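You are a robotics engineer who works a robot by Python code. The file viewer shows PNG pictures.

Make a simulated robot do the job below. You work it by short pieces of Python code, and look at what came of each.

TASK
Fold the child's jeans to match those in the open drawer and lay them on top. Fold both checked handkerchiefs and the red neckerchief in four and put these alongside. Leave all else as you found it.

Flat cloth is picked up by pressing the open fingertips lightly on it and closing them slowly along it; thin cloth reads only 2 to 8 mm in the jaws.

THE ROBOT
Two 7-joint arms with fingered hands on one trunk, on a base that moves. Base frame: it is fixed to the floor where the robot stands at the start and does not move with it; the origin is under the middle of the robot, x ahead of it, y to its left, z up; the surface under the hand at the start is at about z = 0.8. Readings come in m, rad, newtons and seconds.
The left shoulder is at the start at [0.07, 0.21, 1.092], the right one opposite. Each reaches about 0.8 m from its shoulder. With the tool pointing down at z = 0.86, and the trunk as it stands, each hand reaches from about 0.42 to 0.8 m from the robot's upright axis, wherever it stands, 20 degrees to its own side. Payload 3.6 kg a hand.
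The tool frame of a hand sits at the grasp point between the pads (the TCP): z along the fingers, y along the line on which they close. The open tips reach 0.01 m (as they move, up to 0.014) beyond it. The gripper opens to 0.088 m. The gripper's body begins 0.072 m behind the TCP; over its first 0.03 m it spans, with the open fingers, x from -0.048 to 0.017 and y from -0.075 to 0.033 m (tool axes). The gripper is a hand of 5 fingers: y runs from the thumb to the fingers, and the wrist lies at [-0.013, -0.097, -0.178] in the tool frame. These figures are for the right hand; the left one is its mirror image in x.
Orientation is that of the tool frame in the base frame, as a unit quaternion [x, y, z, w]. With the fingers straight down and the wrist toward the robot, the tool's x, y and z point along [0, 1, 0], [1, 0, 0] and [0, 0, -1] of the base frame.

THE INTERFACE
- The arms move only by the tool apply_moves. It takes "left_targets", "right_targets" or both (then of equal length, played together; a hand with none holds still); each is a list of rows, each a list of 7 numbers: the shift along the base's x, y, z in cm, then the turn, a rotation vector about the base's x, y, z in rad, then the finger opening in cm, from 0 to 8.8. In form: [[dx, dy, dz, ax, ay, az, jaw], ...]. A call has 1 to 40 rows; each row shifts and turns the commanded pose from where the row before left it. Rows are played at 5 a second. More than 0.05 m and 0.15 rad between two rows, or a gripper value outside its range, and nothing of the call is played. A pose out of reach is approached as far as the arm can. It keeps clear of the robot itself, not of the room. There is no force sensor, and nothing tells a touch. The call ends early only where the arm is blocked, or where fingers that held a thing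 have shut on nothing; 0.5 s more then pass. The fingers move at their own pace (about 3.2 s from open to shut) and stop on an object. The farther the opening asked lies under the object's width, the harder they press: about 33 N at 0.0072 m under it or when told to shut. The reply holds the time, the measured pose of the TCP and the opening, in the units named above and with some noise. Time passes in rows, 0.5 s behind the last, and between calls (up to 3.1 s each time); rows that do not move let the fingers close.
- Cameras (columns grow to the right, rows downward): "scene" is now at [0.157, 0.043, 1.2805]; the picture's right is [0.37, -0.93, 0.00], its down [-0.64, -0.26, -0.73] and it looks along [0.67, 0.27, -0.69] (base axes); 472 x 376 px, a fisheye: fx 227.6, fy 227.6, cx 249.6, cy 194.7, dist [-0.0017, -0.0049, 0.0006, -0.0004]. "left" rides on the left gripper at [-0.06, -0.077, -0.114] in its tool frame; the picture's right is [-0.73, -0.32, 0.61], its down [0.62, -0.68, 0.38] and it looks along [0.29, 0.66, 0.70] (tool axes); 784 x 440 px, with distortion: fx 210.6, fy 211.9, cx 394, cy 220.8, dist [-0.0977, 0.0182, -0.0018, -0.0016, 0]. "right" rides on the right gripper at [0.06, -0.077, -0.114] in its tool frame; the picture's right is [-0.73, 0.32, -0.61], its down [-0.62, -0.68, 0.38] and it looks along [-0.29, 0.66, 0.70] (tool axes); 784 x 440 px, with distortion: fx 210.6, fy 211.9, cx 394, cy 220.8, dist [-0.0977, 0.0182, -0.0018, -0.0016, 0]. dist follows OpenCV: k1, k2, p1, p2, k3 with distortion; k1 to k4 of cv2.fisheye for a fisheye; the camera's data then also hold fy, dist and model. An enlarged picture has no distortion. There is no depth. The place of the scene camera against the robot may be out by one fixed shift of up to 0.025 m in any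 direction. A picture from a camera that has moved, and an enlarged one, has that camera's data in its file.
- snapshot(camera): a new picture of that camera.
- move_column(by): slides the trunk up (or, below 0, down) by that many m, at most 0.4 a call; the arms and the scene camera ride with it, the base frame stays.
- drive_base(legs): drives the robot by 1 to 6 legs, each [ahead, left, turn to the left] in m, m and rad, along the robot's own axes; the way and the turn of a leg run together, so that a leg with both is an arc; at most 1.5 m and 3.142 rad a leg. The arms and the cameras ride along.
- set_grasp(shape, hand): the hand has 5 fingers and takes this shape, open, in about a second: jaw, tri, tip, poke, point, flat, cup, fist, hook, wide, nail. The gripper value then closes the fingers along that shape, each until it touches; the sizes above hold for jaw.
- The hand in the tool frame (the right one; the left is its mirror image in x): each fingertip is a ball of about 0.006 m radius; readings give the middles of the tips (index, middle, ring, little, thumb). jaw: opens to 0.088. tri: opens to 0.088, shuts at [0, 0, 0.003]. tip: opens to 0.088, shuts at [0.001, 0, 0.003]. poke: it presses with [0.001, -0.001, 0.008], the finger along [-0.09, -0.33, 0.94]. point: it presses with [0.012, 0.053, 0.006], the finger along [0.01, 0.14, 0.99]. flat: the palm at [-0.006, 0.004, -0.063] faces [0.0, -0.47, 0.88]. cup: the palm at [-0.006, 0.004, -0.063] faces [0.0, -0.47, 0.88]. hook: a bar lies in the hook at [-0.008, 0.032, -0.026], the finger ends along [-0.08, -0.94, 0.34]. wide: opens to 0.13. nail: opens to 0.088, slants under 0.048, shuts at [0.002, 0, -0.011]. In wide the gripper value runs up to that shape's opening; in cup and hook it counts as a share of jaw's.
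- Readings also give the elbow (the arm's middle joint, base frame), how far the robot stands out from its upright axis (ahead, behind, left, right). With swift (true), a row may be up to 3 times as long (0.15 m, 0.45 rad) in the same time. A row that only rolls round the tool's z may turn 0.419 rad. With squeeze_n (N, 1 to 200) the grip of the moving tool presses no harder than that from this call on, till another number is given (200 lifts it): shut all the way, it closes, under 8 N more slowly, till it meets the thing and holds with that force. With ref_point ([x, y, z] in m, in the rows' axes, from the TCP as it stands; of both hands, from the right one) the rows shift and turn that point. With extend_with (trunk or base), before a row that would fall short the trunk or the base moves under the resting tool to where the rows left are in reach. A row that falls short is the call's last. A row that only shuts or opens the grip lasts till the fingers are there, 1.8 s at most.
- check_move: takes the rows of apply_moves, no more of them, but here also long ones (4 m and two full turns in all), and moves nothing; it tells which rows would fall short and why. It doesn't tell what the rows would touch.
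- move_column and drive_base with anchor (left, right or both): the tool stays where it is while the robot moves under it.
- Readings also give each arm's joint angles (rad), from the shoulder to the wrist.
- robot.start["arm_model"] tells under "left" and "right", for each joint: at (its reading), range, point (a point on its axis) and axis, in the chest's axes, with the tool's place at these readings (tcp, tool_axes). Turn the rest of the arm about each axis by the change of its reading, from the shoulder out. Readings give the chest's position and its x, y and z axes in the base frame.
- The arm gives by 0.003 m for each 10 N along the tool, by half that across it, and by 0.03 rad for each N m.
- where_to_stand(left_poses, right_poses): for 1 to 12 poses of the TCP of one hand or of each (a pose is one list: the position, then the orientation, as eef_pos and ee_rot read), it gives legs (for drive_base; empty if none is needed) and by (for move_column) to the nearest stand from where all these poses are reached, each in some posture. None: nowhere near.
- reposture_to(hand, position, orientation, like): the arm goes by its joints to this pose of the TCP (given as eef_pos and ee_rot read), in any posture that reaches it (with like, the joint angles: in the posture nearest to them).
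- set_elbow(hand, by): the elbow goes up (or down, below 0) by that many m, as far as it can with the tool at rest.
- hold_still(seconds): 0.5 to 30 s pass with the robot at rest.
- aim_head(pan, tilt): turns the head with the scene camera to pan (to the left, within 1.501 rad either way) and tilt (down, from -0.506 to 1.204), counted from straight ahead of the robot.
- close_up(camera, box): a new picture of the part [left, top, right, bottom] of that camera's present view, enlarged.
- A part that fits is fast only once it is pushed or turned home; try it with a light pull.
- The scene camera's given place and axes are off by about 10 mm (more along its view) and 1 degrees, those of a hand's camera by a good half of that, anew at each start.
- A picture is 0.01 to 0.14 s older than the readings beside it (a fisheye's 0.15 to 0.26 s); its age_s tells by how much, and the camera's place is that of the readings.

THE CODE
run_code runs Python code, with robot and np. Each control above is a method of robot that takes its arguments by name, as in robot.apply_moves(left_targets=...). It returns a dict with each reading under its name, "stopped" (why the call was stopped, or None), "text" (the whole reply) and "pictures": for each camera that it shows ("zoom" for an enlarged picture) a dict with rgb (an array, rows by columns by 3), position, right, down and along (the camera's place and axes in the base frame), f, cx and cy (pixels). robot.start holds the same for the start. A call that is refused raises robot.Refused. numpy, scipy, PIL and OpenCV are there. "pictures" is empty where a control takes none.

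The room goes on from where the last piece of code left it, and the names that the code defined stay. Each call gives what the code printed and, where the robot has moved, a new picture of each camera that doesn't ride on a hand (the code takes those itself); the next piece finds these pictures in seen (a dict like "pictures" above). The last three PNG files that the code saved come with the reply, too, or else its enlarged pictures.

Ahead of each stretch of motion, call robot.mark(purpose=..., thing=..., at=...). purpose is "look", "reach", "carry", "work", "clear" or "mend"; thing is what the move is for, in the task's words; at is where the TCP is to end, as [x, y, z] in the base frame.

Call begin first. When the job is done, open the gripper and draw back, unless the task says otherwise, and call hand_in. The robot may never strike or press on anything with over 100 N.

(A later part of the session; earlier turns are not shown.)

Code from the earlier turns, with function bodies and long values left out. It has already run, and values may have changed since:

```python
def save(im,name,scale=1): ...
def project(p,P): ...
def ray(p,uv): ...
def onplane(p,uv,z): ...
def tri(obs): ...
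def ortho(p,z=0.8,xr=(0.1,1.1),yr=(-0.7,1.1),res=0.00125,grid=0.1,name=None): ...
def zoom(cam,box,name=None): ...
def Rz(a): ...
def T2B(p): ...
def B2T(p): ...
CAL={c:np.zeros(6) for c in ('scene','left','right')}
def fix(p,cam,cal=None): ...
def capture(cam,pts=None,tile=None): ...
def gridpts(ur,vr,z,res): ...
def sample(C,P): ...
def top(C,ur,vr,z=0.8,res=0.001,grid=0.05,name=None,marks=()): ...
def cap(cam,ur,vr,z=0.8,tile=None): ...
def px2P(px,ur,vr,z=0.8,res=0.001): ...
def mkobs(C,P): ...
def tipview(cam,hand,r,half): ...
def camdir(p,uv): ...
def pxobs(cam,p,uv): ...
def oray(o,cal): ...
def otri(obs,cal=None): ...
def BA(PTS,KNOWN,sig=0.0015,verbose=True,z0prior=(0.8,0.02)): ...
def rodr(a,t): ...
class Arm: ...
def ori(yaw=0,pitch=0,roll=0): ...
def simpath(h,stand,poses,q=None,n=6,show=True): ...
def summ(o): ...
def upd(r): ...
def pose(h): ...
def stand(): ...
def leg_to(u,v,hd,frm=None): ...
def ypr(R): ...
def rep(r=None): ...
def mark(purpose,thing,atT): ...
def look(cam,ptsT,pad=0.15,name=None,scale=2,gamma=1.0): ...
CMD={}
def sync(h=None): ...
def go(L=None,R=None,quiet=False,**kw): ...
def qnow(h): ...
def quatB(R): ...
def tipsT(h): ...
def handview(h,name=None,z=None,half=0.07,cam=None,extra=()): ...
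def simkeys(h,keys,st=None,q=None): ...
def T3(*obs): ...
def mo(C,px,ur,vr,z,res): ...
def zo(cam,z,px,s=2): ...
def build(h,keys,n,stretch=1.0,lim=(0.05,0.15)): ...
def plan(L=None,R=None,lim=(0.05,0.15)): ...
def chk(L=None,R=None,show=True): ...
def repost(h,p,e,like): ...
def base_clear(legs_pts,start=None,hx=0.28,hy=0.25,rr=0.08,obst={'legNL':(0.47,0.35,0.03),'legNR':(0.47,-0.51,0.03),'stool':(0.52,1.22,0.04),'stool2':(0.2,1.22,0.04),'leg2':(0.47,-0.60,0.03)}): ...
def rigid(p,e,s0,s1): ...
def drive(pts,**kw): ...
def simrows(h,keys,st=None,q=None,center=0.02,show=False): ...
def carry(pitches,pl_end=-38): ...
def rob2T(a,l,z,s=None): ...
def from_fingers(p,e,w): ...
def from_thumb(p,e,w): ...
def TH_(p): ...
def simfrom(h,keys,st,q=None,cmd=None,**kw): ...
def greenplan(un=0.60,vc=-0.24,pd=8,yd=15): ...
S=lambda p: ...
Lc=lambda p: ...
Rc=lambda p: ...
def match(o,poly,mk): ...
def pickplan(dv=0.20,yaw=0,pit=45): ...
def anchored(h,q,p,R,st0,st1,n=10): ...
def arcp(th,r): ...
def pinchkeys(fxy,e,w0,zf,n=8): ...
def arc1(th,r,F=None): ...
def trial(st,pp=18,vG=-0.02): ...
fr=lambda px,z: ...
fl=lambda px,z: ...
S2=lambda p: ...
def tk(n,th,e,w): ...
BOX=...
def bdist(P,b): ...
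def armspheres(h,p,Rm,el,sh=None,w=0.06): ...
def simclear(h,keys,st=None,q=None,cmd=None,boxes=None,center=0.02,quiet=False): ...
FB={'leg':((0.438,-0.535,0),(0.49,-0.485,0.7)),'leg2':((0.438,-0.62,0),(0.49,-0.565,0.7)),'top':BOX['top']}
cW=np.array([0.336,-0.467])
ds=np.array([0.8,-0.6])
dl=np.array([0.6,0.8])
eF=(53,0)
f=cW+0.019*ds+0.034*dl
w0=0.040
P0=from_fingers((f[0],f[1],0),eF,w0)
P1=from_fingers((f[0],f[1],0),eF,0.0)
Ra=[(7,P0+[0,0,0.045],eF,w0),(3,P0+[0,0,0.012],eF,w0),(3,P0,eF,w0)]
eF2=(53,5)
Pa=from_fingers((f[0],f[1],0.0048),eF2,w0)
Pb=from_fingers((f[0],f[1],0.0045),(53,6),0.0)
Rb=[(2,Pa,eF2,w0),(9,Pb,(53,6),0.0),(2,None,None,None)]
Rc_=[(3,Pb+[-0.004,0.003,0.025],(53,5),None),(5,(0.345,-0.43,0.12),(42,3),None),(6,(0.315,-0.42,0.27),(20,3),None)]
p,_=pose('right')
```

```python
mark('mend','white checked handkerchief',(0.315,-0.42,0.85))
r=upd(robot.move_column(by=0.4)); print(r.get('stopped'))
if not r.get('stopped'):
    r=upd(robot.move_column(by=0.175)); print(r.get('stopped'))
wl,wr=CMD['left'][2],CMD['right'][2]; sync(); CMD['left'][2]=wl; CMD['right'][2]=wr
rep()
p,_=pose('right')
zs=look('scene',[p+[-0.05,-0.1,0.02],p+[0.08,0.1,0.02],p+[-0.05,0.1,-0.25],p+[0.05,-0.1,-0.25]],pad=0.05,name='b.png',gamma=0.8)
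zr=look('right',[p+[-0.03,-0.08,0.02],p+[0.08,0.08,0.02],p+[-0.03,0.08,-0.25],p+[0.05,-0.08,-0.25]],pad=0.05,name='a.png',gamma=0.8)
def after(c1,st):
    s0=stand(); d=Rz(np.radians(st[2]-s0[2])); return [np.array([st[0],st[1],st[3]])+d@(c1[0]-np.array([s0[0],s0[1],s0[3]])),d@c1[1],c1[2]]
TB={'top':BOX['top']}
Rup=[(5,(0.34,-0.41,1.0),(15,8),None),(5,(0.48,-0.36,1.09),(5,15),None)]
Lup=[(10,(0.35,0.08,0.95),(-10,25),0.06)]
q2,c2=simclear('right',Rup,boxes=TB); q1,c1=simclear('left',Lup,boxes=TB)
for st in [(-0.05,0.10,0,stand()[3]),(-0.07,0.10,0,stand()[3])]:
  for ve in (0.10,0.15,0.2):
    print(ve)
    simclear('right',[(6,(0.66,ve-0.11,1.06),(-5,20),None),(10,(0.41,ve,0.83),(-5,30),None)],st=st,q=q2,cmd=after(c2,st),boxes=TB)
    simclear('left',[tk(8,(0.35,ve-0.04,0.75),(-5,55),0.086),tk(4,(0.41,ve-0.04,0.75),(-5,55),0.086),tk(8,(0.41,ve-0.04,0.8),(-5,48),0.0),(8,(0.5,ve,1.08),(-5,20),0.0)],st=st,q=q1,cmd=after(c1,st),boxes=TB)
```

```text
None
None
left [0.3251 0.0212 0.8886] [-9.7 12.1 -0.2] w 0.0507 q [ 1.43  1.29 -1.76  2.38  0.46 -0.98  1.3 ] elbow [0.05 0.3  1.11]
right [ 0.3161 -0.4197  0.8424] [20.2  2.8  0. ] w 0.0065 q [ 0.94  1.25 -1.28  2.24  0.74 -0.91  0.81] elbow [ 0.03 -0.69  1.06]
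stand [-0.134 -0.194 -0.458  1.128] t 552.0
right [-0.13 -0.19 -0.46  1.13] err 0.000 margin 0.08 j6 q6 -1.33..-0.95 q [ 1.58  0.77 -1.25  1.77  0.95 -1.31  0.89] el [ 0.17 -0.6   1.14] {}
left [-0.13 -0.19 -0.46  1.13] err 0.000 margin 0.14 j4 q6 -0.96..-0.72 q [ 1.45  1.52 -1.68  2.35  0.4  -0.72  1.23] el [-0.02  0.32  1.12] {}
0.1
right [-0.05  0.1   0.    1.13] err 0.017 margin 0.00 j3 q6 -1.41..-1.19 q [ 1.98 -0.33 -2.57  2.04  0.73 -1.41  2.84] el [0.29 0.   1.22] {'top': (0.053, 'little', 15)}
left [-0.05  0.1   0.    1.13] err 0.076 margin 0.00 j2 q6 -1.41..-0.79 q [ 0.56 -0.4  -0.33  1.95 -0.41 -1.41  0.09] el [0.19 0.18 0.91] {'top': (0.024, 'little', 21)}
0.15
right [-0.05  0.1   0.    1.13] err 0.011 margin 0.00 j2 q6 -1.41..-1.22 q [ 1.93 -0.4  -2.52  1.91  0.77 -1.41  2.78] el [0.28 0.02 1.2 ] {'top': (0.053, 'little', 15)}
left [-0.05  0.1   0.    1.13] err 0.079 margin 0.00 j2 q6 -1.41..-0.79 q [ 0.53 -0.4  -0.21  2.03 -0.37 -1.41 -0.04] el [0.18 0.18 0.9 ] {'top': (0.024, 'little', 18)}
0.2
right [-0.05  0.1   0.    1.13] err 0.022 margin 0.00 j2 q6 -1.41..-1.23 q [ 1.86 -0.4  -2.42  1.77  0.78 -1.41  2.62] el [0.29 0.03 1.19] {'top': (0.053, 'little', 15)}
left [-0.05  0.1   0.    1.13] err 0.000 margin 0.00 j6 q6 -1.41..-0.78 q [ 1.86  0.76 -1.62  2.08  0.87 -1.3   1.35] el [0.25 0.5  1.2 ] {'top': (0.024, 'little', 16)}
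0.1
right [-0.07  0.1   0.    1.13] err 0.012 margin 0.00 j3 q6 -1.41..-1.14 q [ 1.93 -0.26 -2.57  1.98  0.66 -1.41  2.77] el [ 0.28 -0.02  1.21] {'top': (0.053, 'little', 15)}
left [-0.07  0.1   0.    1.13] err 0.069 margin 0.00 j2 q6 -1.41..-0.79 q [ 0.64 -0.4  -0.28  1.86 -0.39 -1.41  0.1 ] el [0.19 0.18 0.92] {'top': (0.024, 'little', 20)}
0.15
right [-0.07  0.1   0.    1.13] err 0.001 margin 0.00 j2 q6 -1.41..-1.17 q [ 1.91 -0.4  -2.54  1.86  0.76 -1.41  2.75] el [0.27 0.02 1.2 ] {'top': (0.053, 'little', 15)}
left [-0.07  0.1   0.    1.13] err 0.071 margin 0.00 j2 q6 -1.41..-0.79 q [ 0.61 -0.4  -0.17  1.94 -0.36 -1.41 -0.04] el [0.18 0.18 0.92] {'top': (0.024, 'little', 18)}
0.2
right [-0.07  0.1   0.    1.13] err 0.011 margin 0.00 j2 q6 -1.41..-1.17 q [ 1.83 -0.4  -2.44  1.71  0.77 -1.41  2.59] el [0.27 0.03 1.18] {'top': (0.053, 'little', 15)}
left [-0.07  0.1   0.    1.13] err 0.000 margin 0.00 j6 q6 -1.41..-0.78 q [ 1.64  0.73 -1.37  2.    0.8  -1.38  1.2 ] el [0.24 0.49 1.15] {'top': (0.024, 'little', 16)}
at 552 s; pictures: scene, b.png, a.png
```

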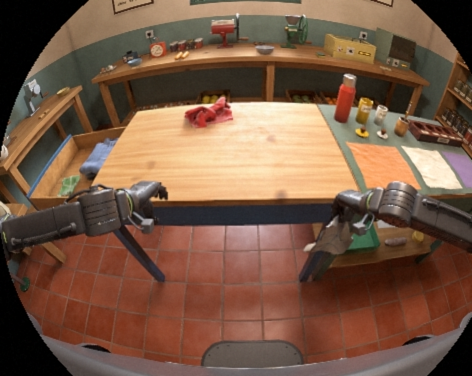

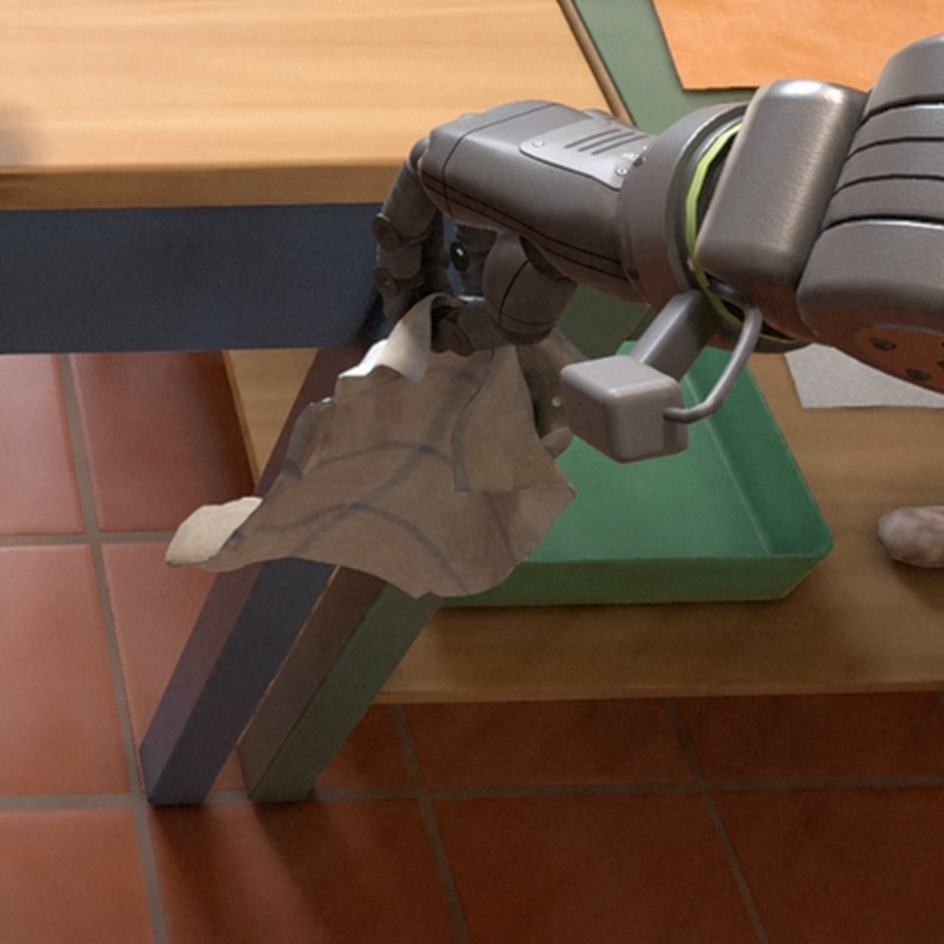

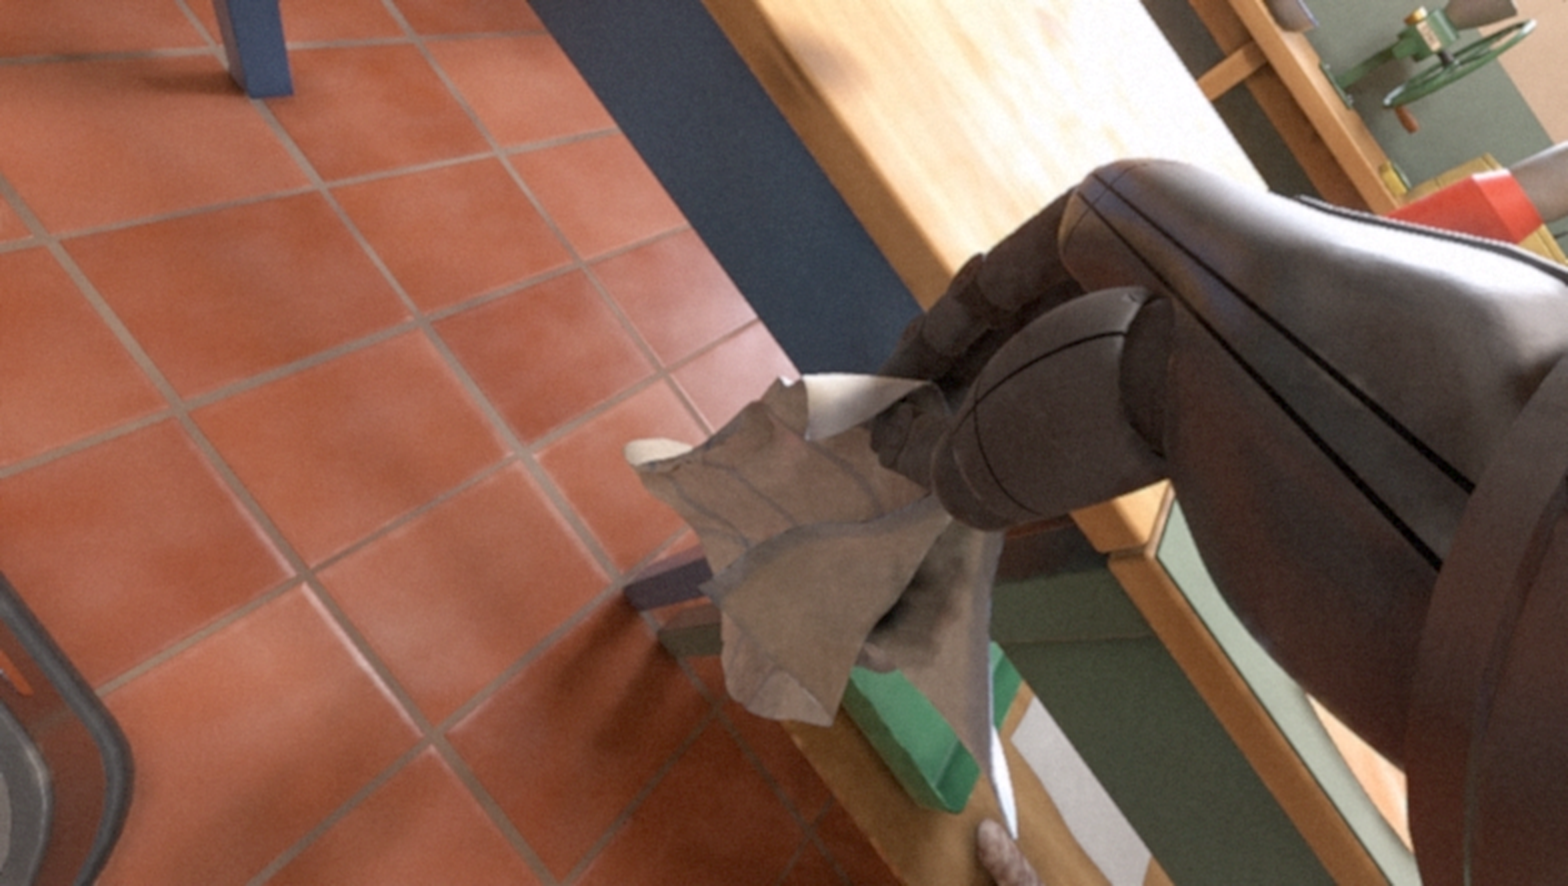

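```python
p,Rm=pose('right'); Y=Rz(-np.radians(20.2))
for nm,a,b in [('bot open corner',(458,490),(700,585)),('far spine',(167,562),(626,455)),('bot side bulge',(575,490),(832,724)),('spine corner',(415,386),(807,440)),('low',(425,596),(735,700))]:
    X,e=T3(S(a),Rc(b)); print(nm,(Y@(X-p)).round(3),e, round(np.linalg.norm(X-p),3))
Rup=[(5,(0.34,-0.42,1.0),(15,8),None),(5,(0.50,-0.43,1.09),(10,15),None)]
q2,c2=simclear('right',Rup,boxes=TB)
for st in [(-0.07,0.33,0,stand()[3]),(-0.05,0.33,0,stand()[3])]:
    K=[(6,(0.68,0.03,1.06),(0,20),None),(10,(0.40,0.14,0.83),(5,30),None),(4,(0.37,0.14,0.83),(5,35),0.05),tk(8,(0.35,0.09,0.75),(10,55),0.086),tk(4,(0.41,0.10,0.75),(10,55),0.086),tk(8,(0.41,0.10,0.8),(10,48),0.0),(8,(0.5,0.10,1.06),(20,10),0.0)]
    simclear('right',K,st=st,q=q2,cmd=after(c2,st),boxes=TB)
```

```text
bot open corner [-0.049  0.02  -0.017] [0.1 0.1] 0.056
far spine [ 0.037  0.034 -0.224] [2.3 2.3] 0.23
bot side bulge [-0.055 -0.034 -0.043] [0. 0.] 0.078
spine corner [-0.017  0.018 -0.003] [0.7 0.7] 0.025
low [-0.031 -0.064 -0.205] [12.4 12.4] 0.217
right [-0.13 -0.19 -0.46  1.13] err 0.000 margin 0.18 j6 q6 -1.23..-0.95 q [ 1.51  0.88 -1.14  1.64  1.08 -1.18  0.57] el [ 0.15 -0.63  1.13] {}
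right [-0.07  0.33  0.    1.13] err 0.000 margin 0.16 j4 q6 -1.15..-0.70 q [ 1.53  1.06 -1.23  1.86  1.27 -1.13  0.48] el [ 0.17 -0.14  1.13] {'top': (0.023, 'little', 39)}
right [-0.05  0.33  0.    1.13] err 0.000 margin 0.11 j4 q6 -1.17..-0.73 q [ 1.47  1.1  -1.15  1.94  1.26 -1.17  0.51] el [ 0.18 -0.14  1.12] {'top': (0.023, 'little', 39)}
at 552 s; pictures: none, as the robot has not moved
```

```python
assert chk(Lup,Rup)
mark('mend','white checked handkerchief',(0.68,0.03,1.06))
go(Lup,Rup,quiet=True)
drive([(-0.07,0.33,0)])
K1=[(4,(0.69,0.01,1.07),(0,20),None),(3,(0.675,0.015,1.015),(0,22),None),(5,(0.57,0.05,0.95),(0,28),None),(4,(0.49,0.085,0.89),(0,32),None)]
K2=[(6,(0.40,0.14,0.83),(5,32),None)]
assert chk(None,K1+K2)
mark('mend','white checked handkerchief',K2[-1][1])
go(None,K1)
p,_=pose('right')
zs=look('scene',[p+[-0.08,-0.13,0.0],p+[0.25,0.08,-0.09],p+[-0.08,0.08,-0.09],p+[0.25,-0.15,-0.09]],pad=0.05,name='b.png',gamma=0.9)
zr=look('right',[p+[-0.03,-0.1,0.02],p+[0.2,0.08,-0.09],p+[-0.03,0.08,-0.09],p+[0.0,-0.12,-0.09]],pad=0.05,name='a.png',gamma=0.8)
```

```text
check (10 rows): every row is in reach
{'legNL': 0.23, 'legNR': 0.323, 'stool': 0.699, 'stool2': 0.603, 'leg2': 0.362}
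left [0.4081 0.6093 0.9506] [-9.3 25.  -0.1] w 0.0611 q [ 1.47  1.52 -1.69  2.36  0.41 -0.72  1.22] elbow [0.03 0.84 1.12]
right [0.5659 0.1021 1.0913] [10.8 15.  -0.2] w 0.0065 q [ 1.46  0.87 -1.06  1.66  1.05 -1.22  0.56] elbow [ 0.22 -0.1   1.12]
stand [-0.074  0.323  0.286  1.128] t 558.9
check (23 rows): every row is in reach
right dev mm [-1.7 -0.5  1.9] deg [ 0.2  0.  -0.1]
left [0.4081 0.6087 0.9509] [-9.3 25.  -0.1] w 0.0611 q [ 1.47  1.52 -1.69  2.36  0.42 -0.72  1.22] elbow [0.03 0.84 1.12]
right [0.4883 0.0845 0.8919] [-0.3 32.   0.2] w 0.0065 q [ 0.72  1.11 -1.05  2.12 -0.02 -0.96  1.37] elbow [ 0.12 -0.15  1.02]
stand [-0.073  0.323  0.286  1.128] t 564.2
at 564 s; pictures: scene, b.png, a.png
```

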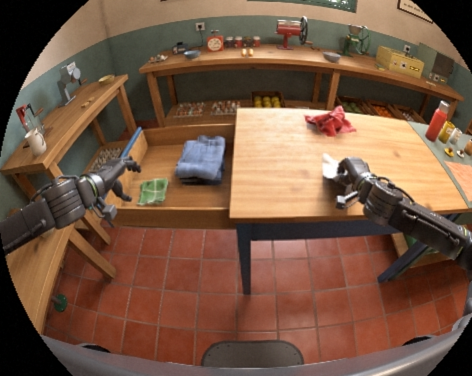

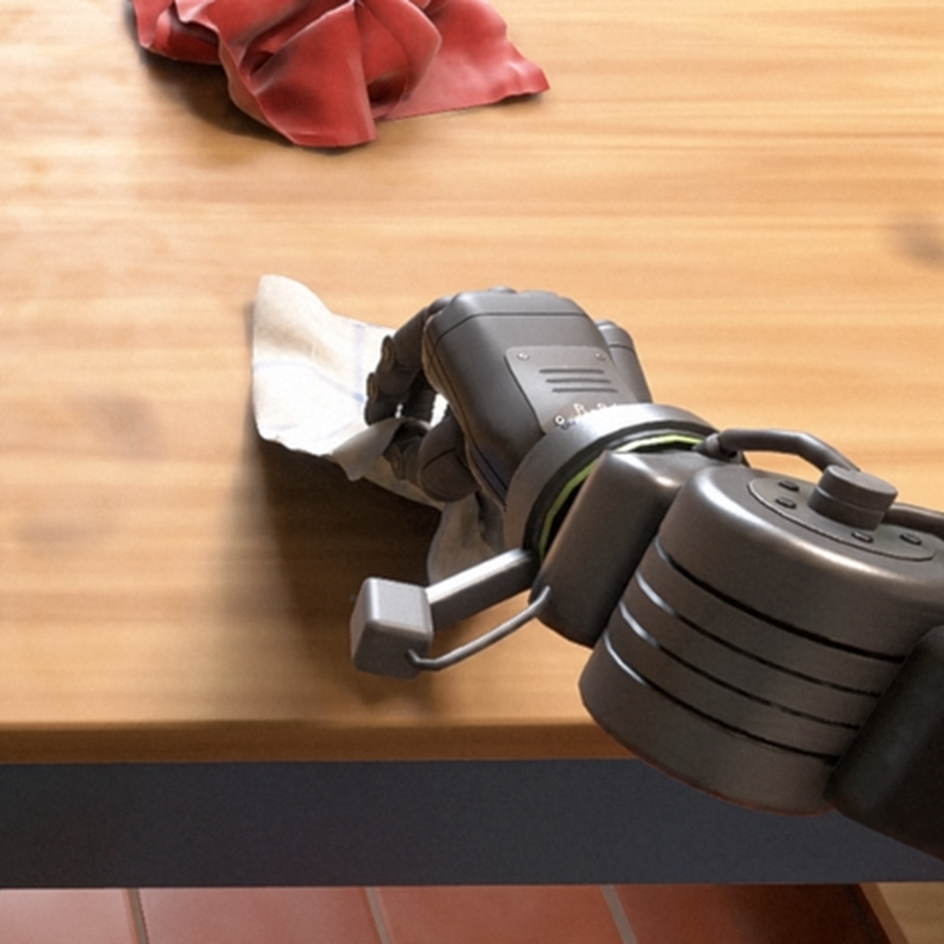

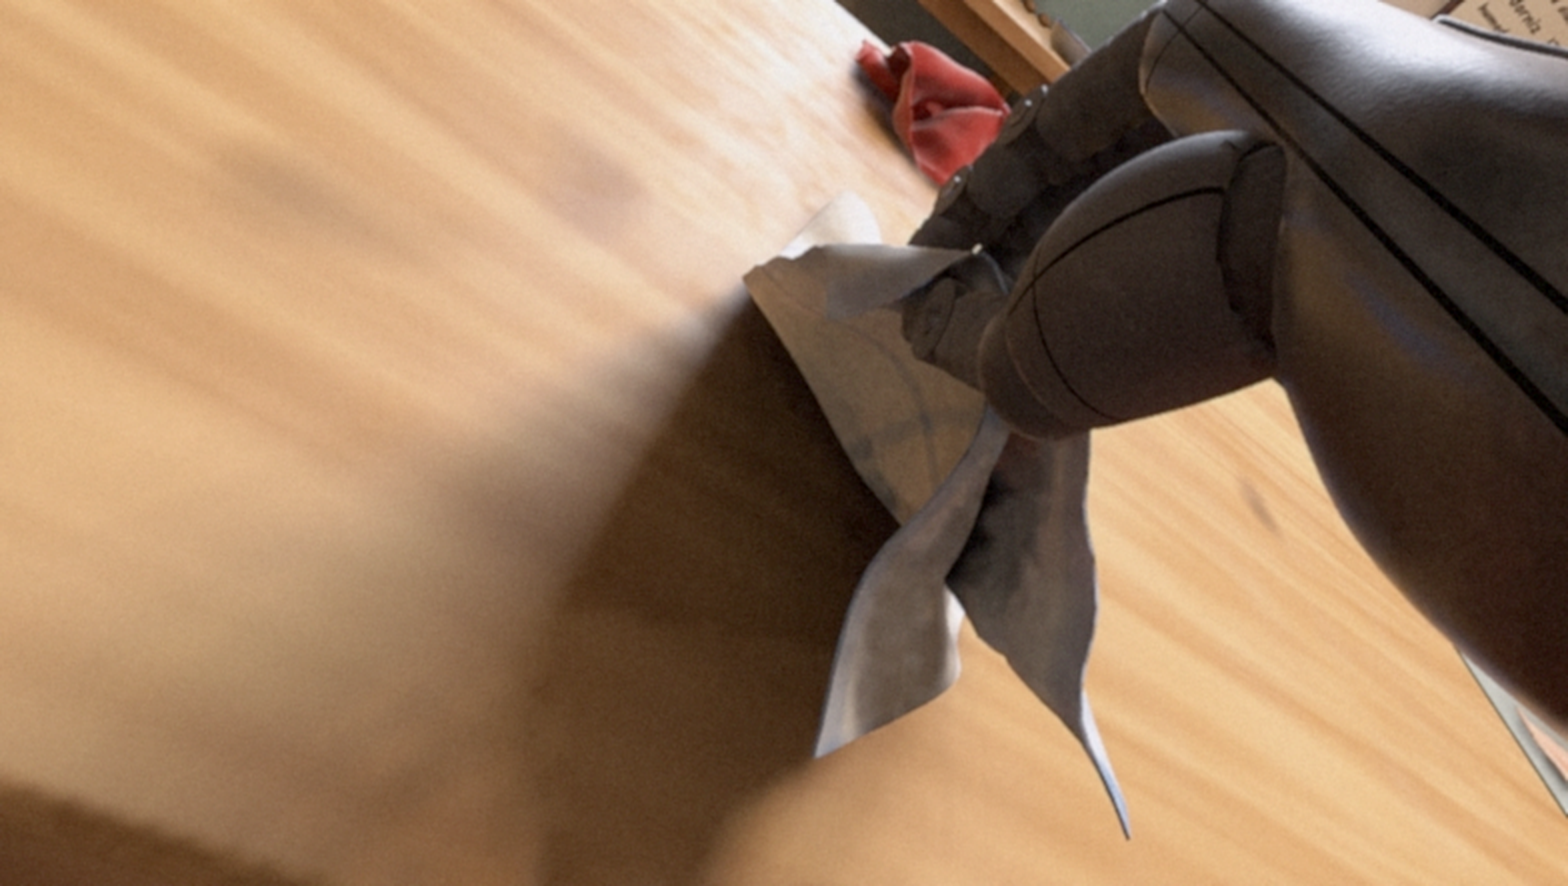

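```python
K2=[(3,(0.478,0.122,0.868),(2,32),None),(3,(0.465,0.155,0.836),(4,32),None),(5,(0.40,0.172,0.822),(5,34),None)]
assert chk(None,K2)
go(None,K2)
p,_=pose('right')
zs=look('scene',[p+[-0.06,-0.15,0.0],p+[0.25,0.08,-0.02],p+[-0.06,0.08,-0.02],p+[0.25,-0.17,-0.02]],pad=0.05,name='b.png',gamma=1.0)
zr=look('right',[p+[-0.03,-0.1,0.02],p+[0.2,0.08,-0.02],p+[-0.03,0.08,-0.05],p+[0.0,-0.12,-0.05]],pad=0.05,name='a.png',gamma=0.8)
```

```text
check (11 rows): every row is in reach
right dev mm [-2.1 -0.1  2.3] deg [ 0.3  0.  -0.3]
left [0.4079 0.609  0.9509] [-9.3 25.  -0.1] w 0.0611 q [ 1.47  1.52 -1.69  2.36  0.42 -0.72  1.22] elbow [0.03 0.84 1.12]
right [0.3979 0.1719 0.8243] [ 4.5 34.   0.3] w 0.0065 q [ 0.45  0.96 -1.17  2.27 -0.46 -1.13  1.48] elbow [ 0.1  -0.12  0.96]
stand [-0.073  0.323  0.286  1.128] t 566.8
at 567 s; pictures: scene, b.png, a.png
```

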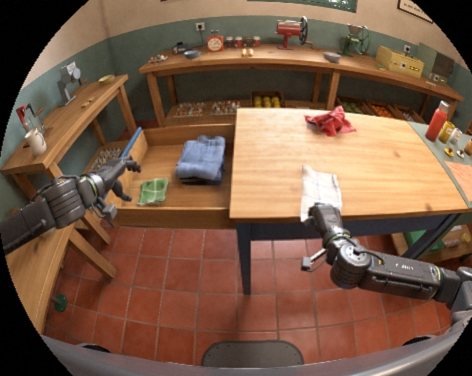

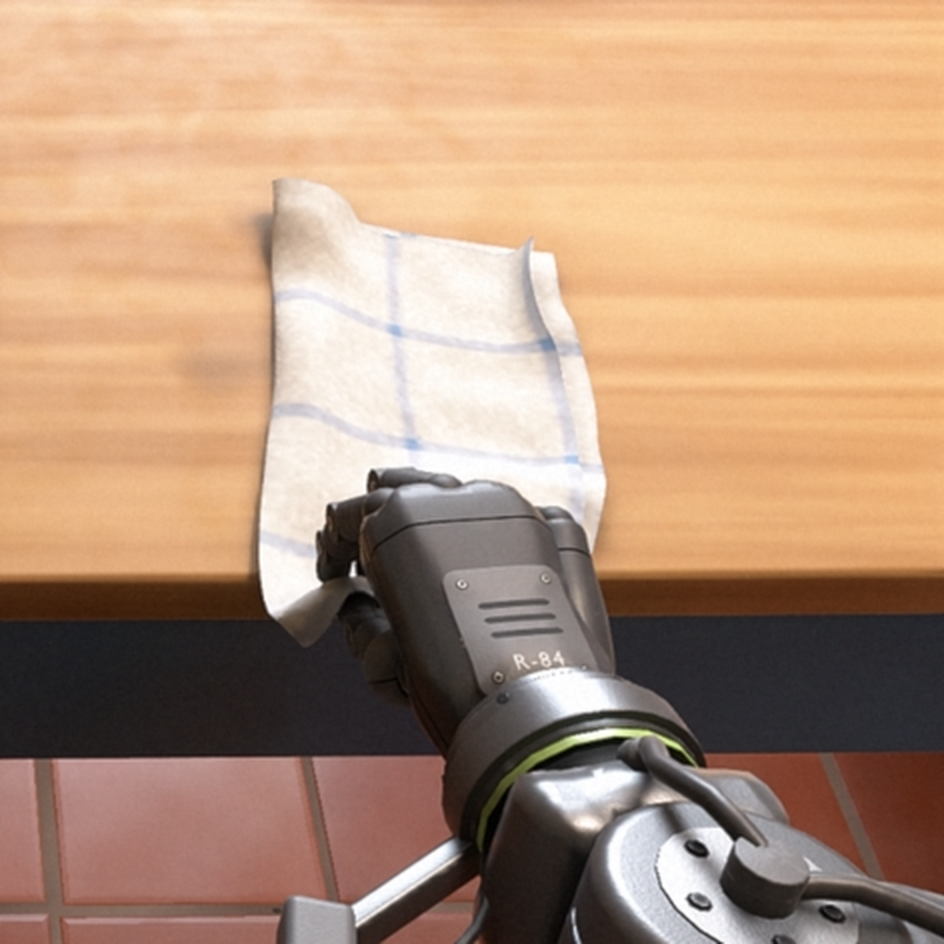

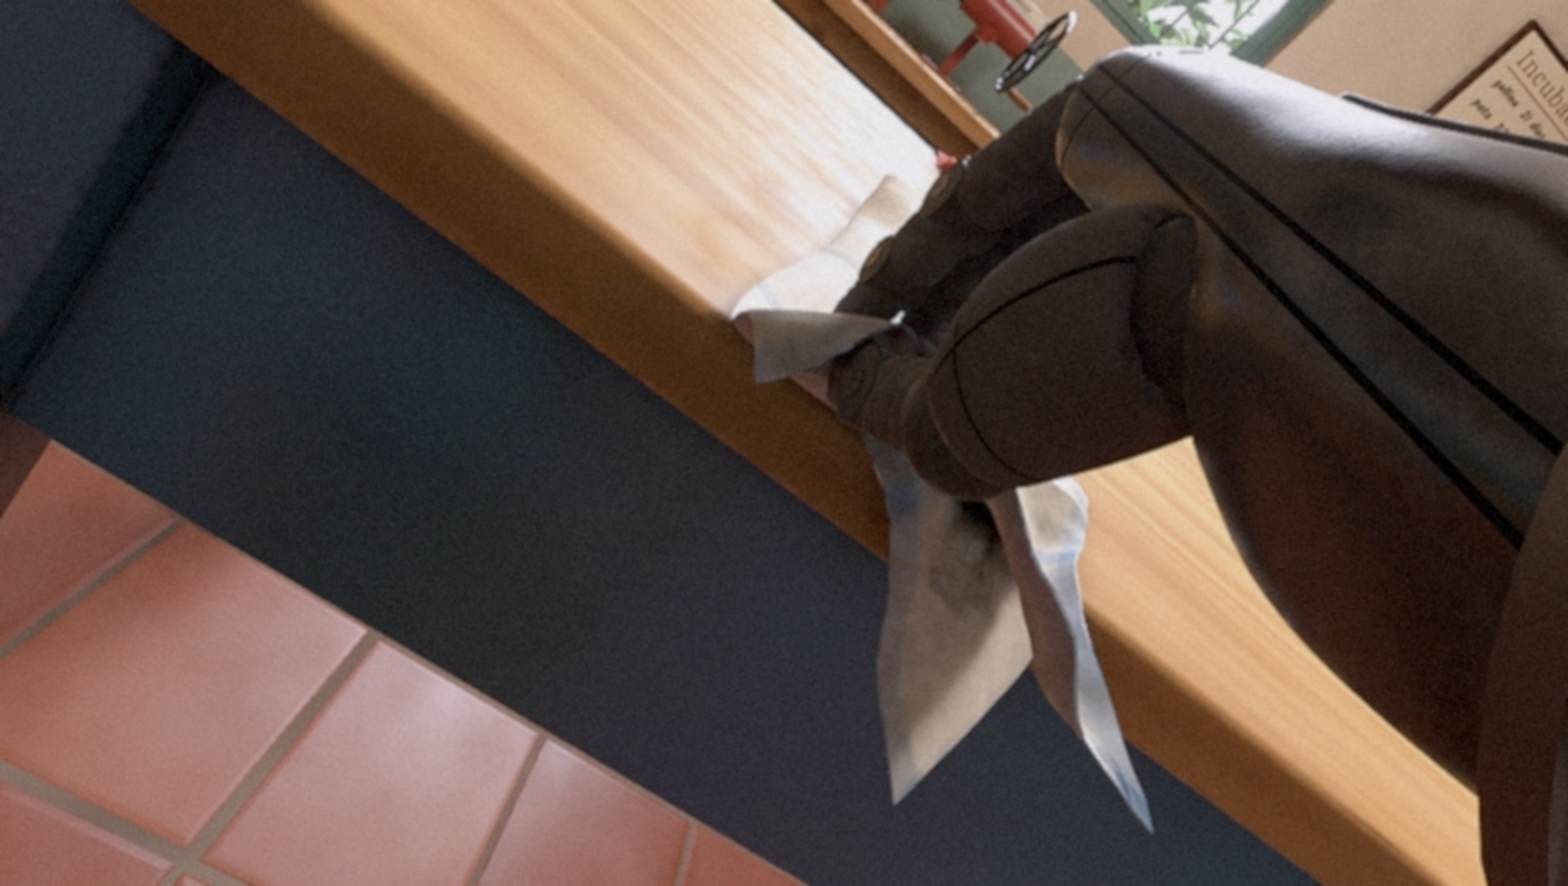

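```python
C=cap('scene',(0.34,0.68),(-0.02,0.26),z=0.803)
top(C,(0.34,0.68),(-0.02,0.26),z=0.803,res=0.0004,name='a.png')
for px in [(895,803),(1151,832),(882,650),(895,490)]:
    o,d=oray(Rc(px),CAL); o2=B2T(o); d=B2T(o+d)-o2
    print(px,[ (o2+d*((u-o2[0])/d[0])).round(3) for u in (0.37,0.385,0.40,0.415)])
print(T3(S((306,647)),Rc((757,382))))
```

```text
(895, 803) [array([0.37 , 0.113, 0.768]), array([0.385, 0.098, 0.751]), array([0.4  , 0.082, 0.735]), array([0.415, 0.067, 0.718])]
(1151, 832) [array([0.37 , 0.069, 0.796]), array([0.385, 0.047, 0.784]), array([0.4  , 0.025, 0.772]), array([0.415, 0.003, 0.76 ])]
(882, 650) [array([0.37 , 0.141, 0.795]), array([0.385, 0.13 , 0.782]), array([0.4  , 0.119, 0.77 ]), array([0.415, 0.108, 0.757])]
(895, 490) [array([0.37 , 0.162, 0.821]), array([0.385, 0.155, 0.813]), array([0.4  , 0.147, 0.804]), array([0.415, 0.139, 0.796])]
(array([0.385, 0.188, 0.813]), array([0.5, 0.5]))
at 567 s; pictures: a.png
```

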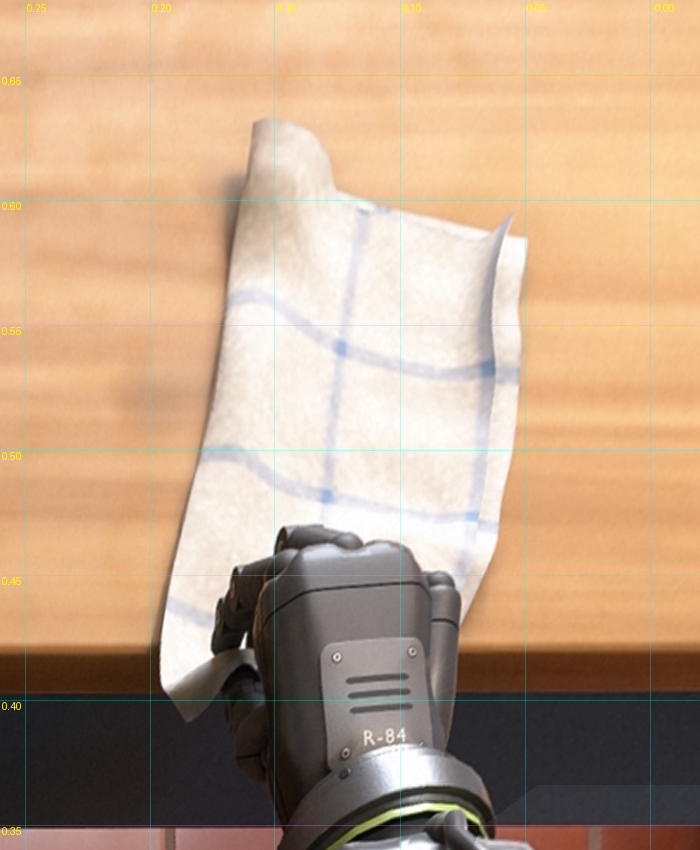

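```python
th=tipsT('right')[4]; print(th.round(3))
Ko=[tk(5,th+[0.008,0,0.0],(4,36),0.024),tk(4,th+[0.002,0,-0.004],(3,42),0.046),tk(5,(0.362,0.16,0.795),(0,52),0.072),tk(6,(0.350,0.135,0.745),(-3,66),0.086)]
Kn=[tk(3,(0.37,0.13,0.73),(-5,70),0.086),tk(3,(0.412,0.125,0.733),(-5,70),0.086),tk(4,(0.405,0.125,0.765),(-5,64),0.06),tk(9,(0.392,0.125,0.797),(-5,50),0.0)]
simclear('right',Ko+Kn,boxes=TB)
ok=chk(None,Ko+Kn)
```

```text
[0.395 0.171 0.823]
right [-0.07  0.32  0.29  1.13] err 0.000 margin 0.19 j6 q6 -1.22..-0.97 q [-0.06  0.76 -0.75  2.1  -1.07 -0.98  1.63] el [ 0.   -0.09  0.89] {'top': (0.028, 'little', 25)}
check (39 rows): every row is in reach
at 567 s; pictures: scene
```

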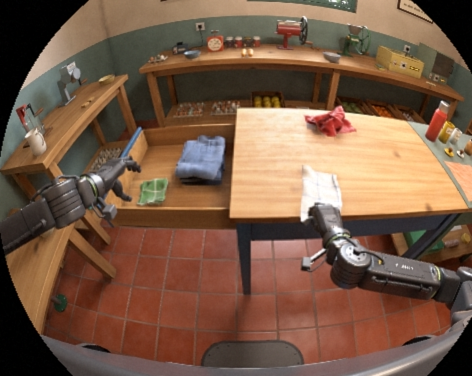

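```python
mark('mend','white checked handkerchief',Ko[-1][1])
go(None,Ko)
zs=look('scene',[(0.34,0.0,0.76),(0.65,0.0,0.8),(0.34,0.23,0.76),(0.65,0.23,0.8)],pad=0.02,name='b.png',gamma=1.0)
zr=look('right',[(0.37,0.22,0.73),(0.42,0.22,0.83),(0.39,0.03,0.73),(0.42,0.03,0.83)],pad=0.05,name='a.png',gamma=0.8)
print(tipsT('right').round(3))
```

```text
right dev mm [-2.5  0.   1.7] deg [-0.   0.   0.1]
left [0.4079 0.609  0.951 ] [-9.3 25.  -0.1] w 0.0611 q [ 1.47  1.52 -1.69  2.36  0.41 -0.72  1.22] elbow [0.03 0.84 1.12]
right [0.3656 0.1341 0.7923] [-2.9 66.  -0. ] w 0.0814 q [ 0.02  0.82 -1.04  1.93 -1.55 -1.22  2.05] elbow [ 0.02 -0.09  0.9 ]
stand [-0.073  0.323  0.286  1.128] t 571.5
[[0.388 0.138 0.834]
 [0.39  0.123 0.836]
 [0.384 0.111 0.837]
 [0.369 0.098 0.843]
 [0.348 0.135 0.747]]
at 571 s; pictures: scene, b.png, a.png
```

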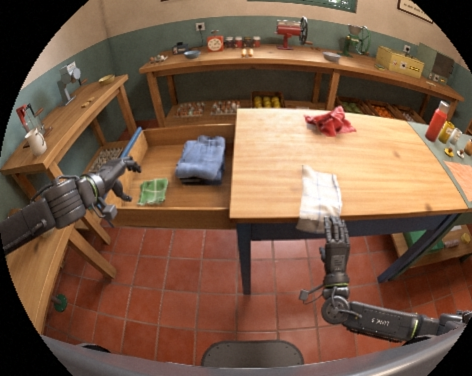

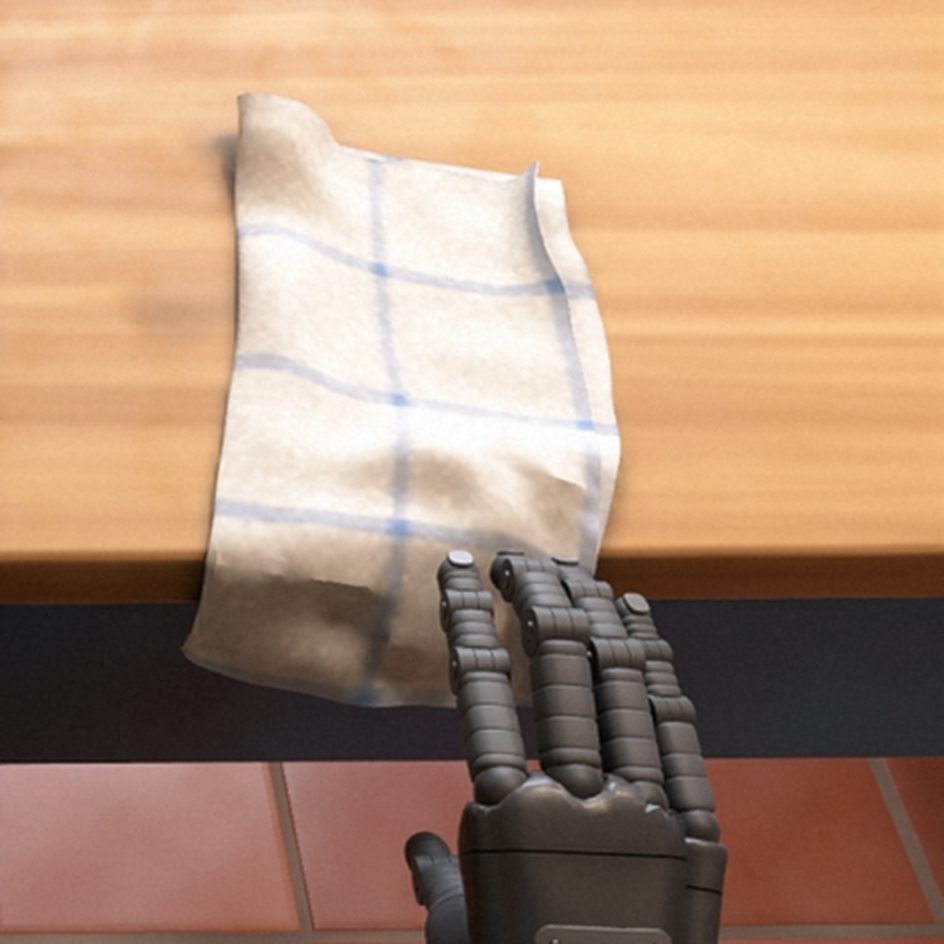

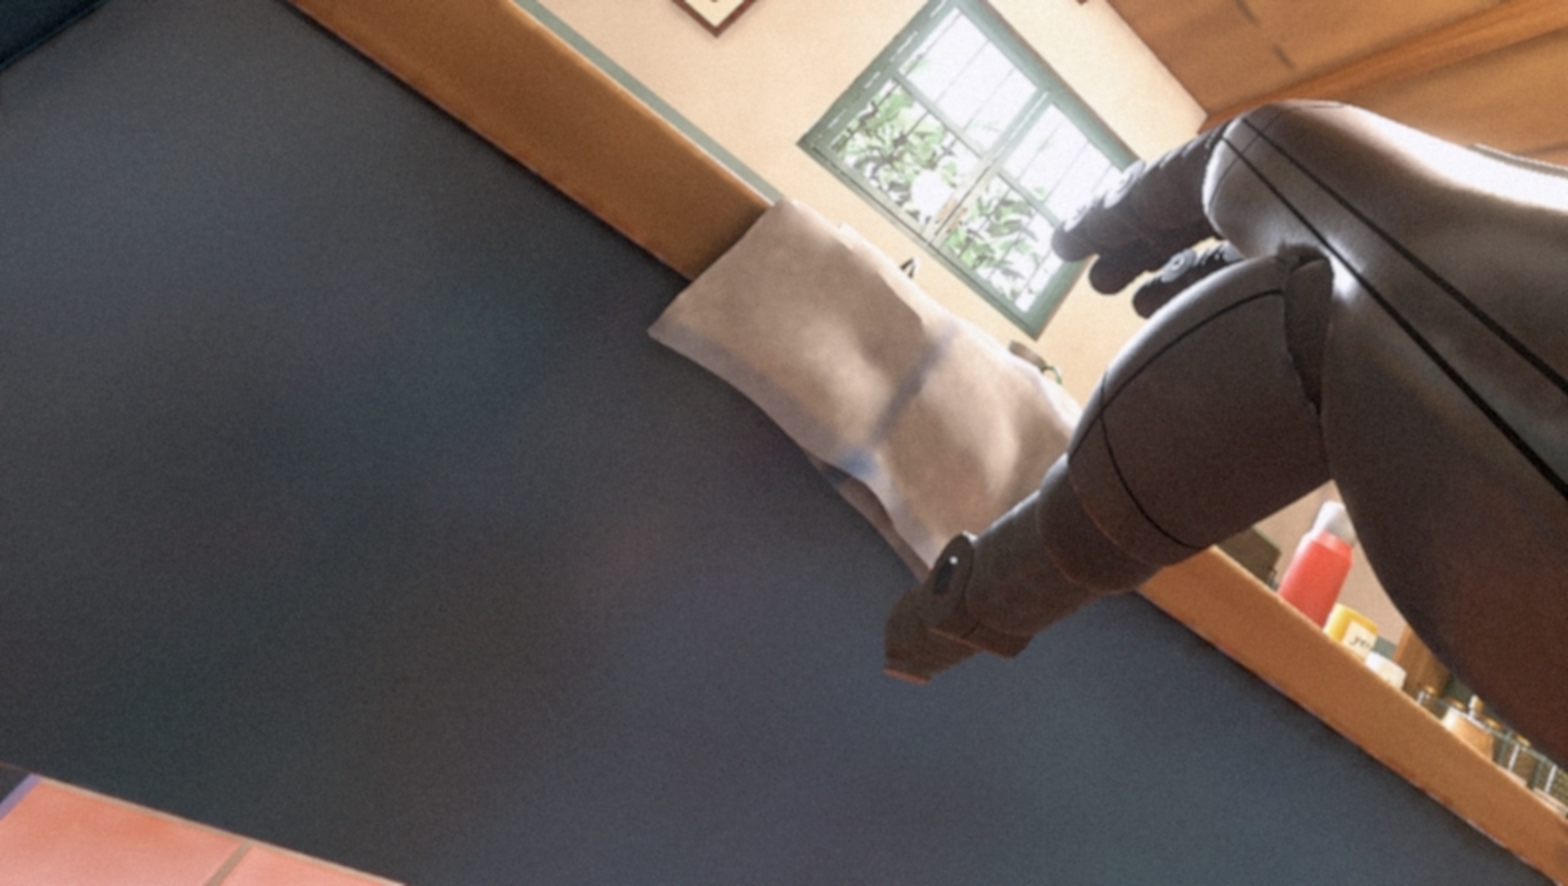

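```python
print(T3(S((183,652)),Rc((648,332))))
print(T3(S((368,702)),Rc((850,473))))
print(match(Rc((905,535)),[(380,706),(450,707),(530,705)],S))
for px in [(828,484),(880,532),(920,580)]:
    o,d=oray(Rc(px),CAL); o2=B2T(o); d=B2T(o+d)-o2
    print(px,[ (o2+d*((u-o2[0])/d[0])).round(3) for u in (0.39,0.40,0.41,0.42)])
```

```text
(array([0.414, 0.202, 0.758]), array([0.2, 0.2]))
(array([0.396, 0.147, 0.758]), array([0.7, 0.7]))
(array([0.397, 0.127, 0.753]), array([0., 0.]))
(828, 484) [array([0.39 , 0.152, 0.754]), array([0.4  , 0.149, 0.753]), array([0.41 , 0.146, 0.752]), array([0.42 , 0.144, 0.75 ])]
(880, 532) [array([0.39 , 0.135, 0.751]), array([0.4  , 0.131, 0.75 ]), array([0.41 , 0.128, 0.749]), array([0.42 , 0.124, 0.747])]
(920, 580) [array([0.39 , 0.12 , 0.747]), array([0.4  , 0.115, 0.746]), array([0.41 , 0.111, 0.744]), array([0.42 , 0.106, 0.742])]
at 571 s; pictures: none, as the robot has not moved
```

```python
print(match(Rc((200,822)),[(0,763),(400,761),(900,757)],S), match(Rc((380,877)),[(0,763),(400,761),(900,757)],S))
print('top underside',match(Rc((600,212)),[(0,602),(190,602)],S),match(Rc((500,147)),[(-300,602),(190,602)],S))
Kn=[tk(3,(0.378,0.146,0.733),(-6,70),0.086),tk(4,(0.429,0.141,0.734),(-6,70),0.086)]
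Km=[tk(2,(0.427,0.141,0.743),(-6,69),0.08),tk(3,(0.410,0.143,0.757),(-6,66),0.066),tk(5,(0.399,0.144,0.777),(-6,60),0.04),tk(8,(0.398,0.144,0.798),(-6,52),0.0),(2,None,None,None)]
simclear('right',Kn+Km,boxes=TB); print(chk(None,Kn+Km))
```

```text
(array([0.451, 0.204, 0.623]), array([1.1, 1.1])) (array([0.449, 0.165, 0.625]), array([1.3, 1.3]))
top underside (array([0.423, 0.228, 0.773]), array([0.3, 0.3])) (array([0.426, 0.255, 0.772]), array([2.8, 2.8]))
right [-0.07  0.32  0.29  1.13] err 0.000 margin 0.20 j6 q6 -1.21..-0.95 q [-0.08  0.64 -0.71  2.06 -1.15 -0.95  1.59] el [-0.   -0.06  0.87] {'top': (0.018, 'thumb', 6)}
check (27 rows): every row is in reach
True
at 571 s; pictures: scene
```

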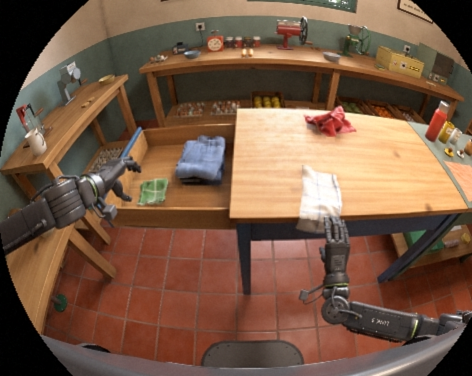

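```python
Kn=[tk(3,(0.378,0.146,0.732),(-6,70),0.086),tk(4,(0.432,0.141,0.733),(-6,70),0.086)]
Km1=[tk(2,(0.431,0.141,0.743),(-6,69),0.08),tk(3,(0.413,0.143,0.756),(-6,66),0.066),tk(4,(0.402,0.144,0.772),(-6,62),0.046)]
mark('reach','white checked handkerchief',Km[-2][1])
go(None,Kn+Km1)
zs=look('scene',[(0.34,0.05,0.76),(0.5,0.05,0.8),(0.34,0.23,0.76),(0.5,0.23,0.8)],pad=0.02,name='b.png',gamma=0.9)
zr=look('right',[(0.38,0.22,0.74),(0.42,0.22,0.83),(0.39,0.06,0.74),(0.42,0.06,0.83)],pad=0.05,name='a.png',gamma=0.7)
print(tipsT('right').round(3))
```

```text
right dev mm [-2.4  0.3  2.1] deg [-0.1  0.  -0.2]
left [0.408  0.6091 0.9508] [-9.3 25.  -0.1] w 0.0611 q [ 1.47  1.52 -1.69  2.36  0.41 -0.72  1.22] elbow [0.03 0.84 1.12]
right [0.4113 0.143  0.8006] [-6.  62.  -0.2] w 0.0442 q [ 0.    0.67 -0.83  1.91 -1.43 -1.04  1.87] elbow [ 0.02 -0.06  0.88]
stand [-0.073  0.323  0.286  1.128] t 575.2
[[0.427 0.147 0.824]
 [0.428 0.133 0.825]
 [0.421 0.119 0.823]
 [0.412 0.107 0.83 ]
 [0.401 0.144 0.775]]
at 575 s; pictures: scene, b.png, a.png
```

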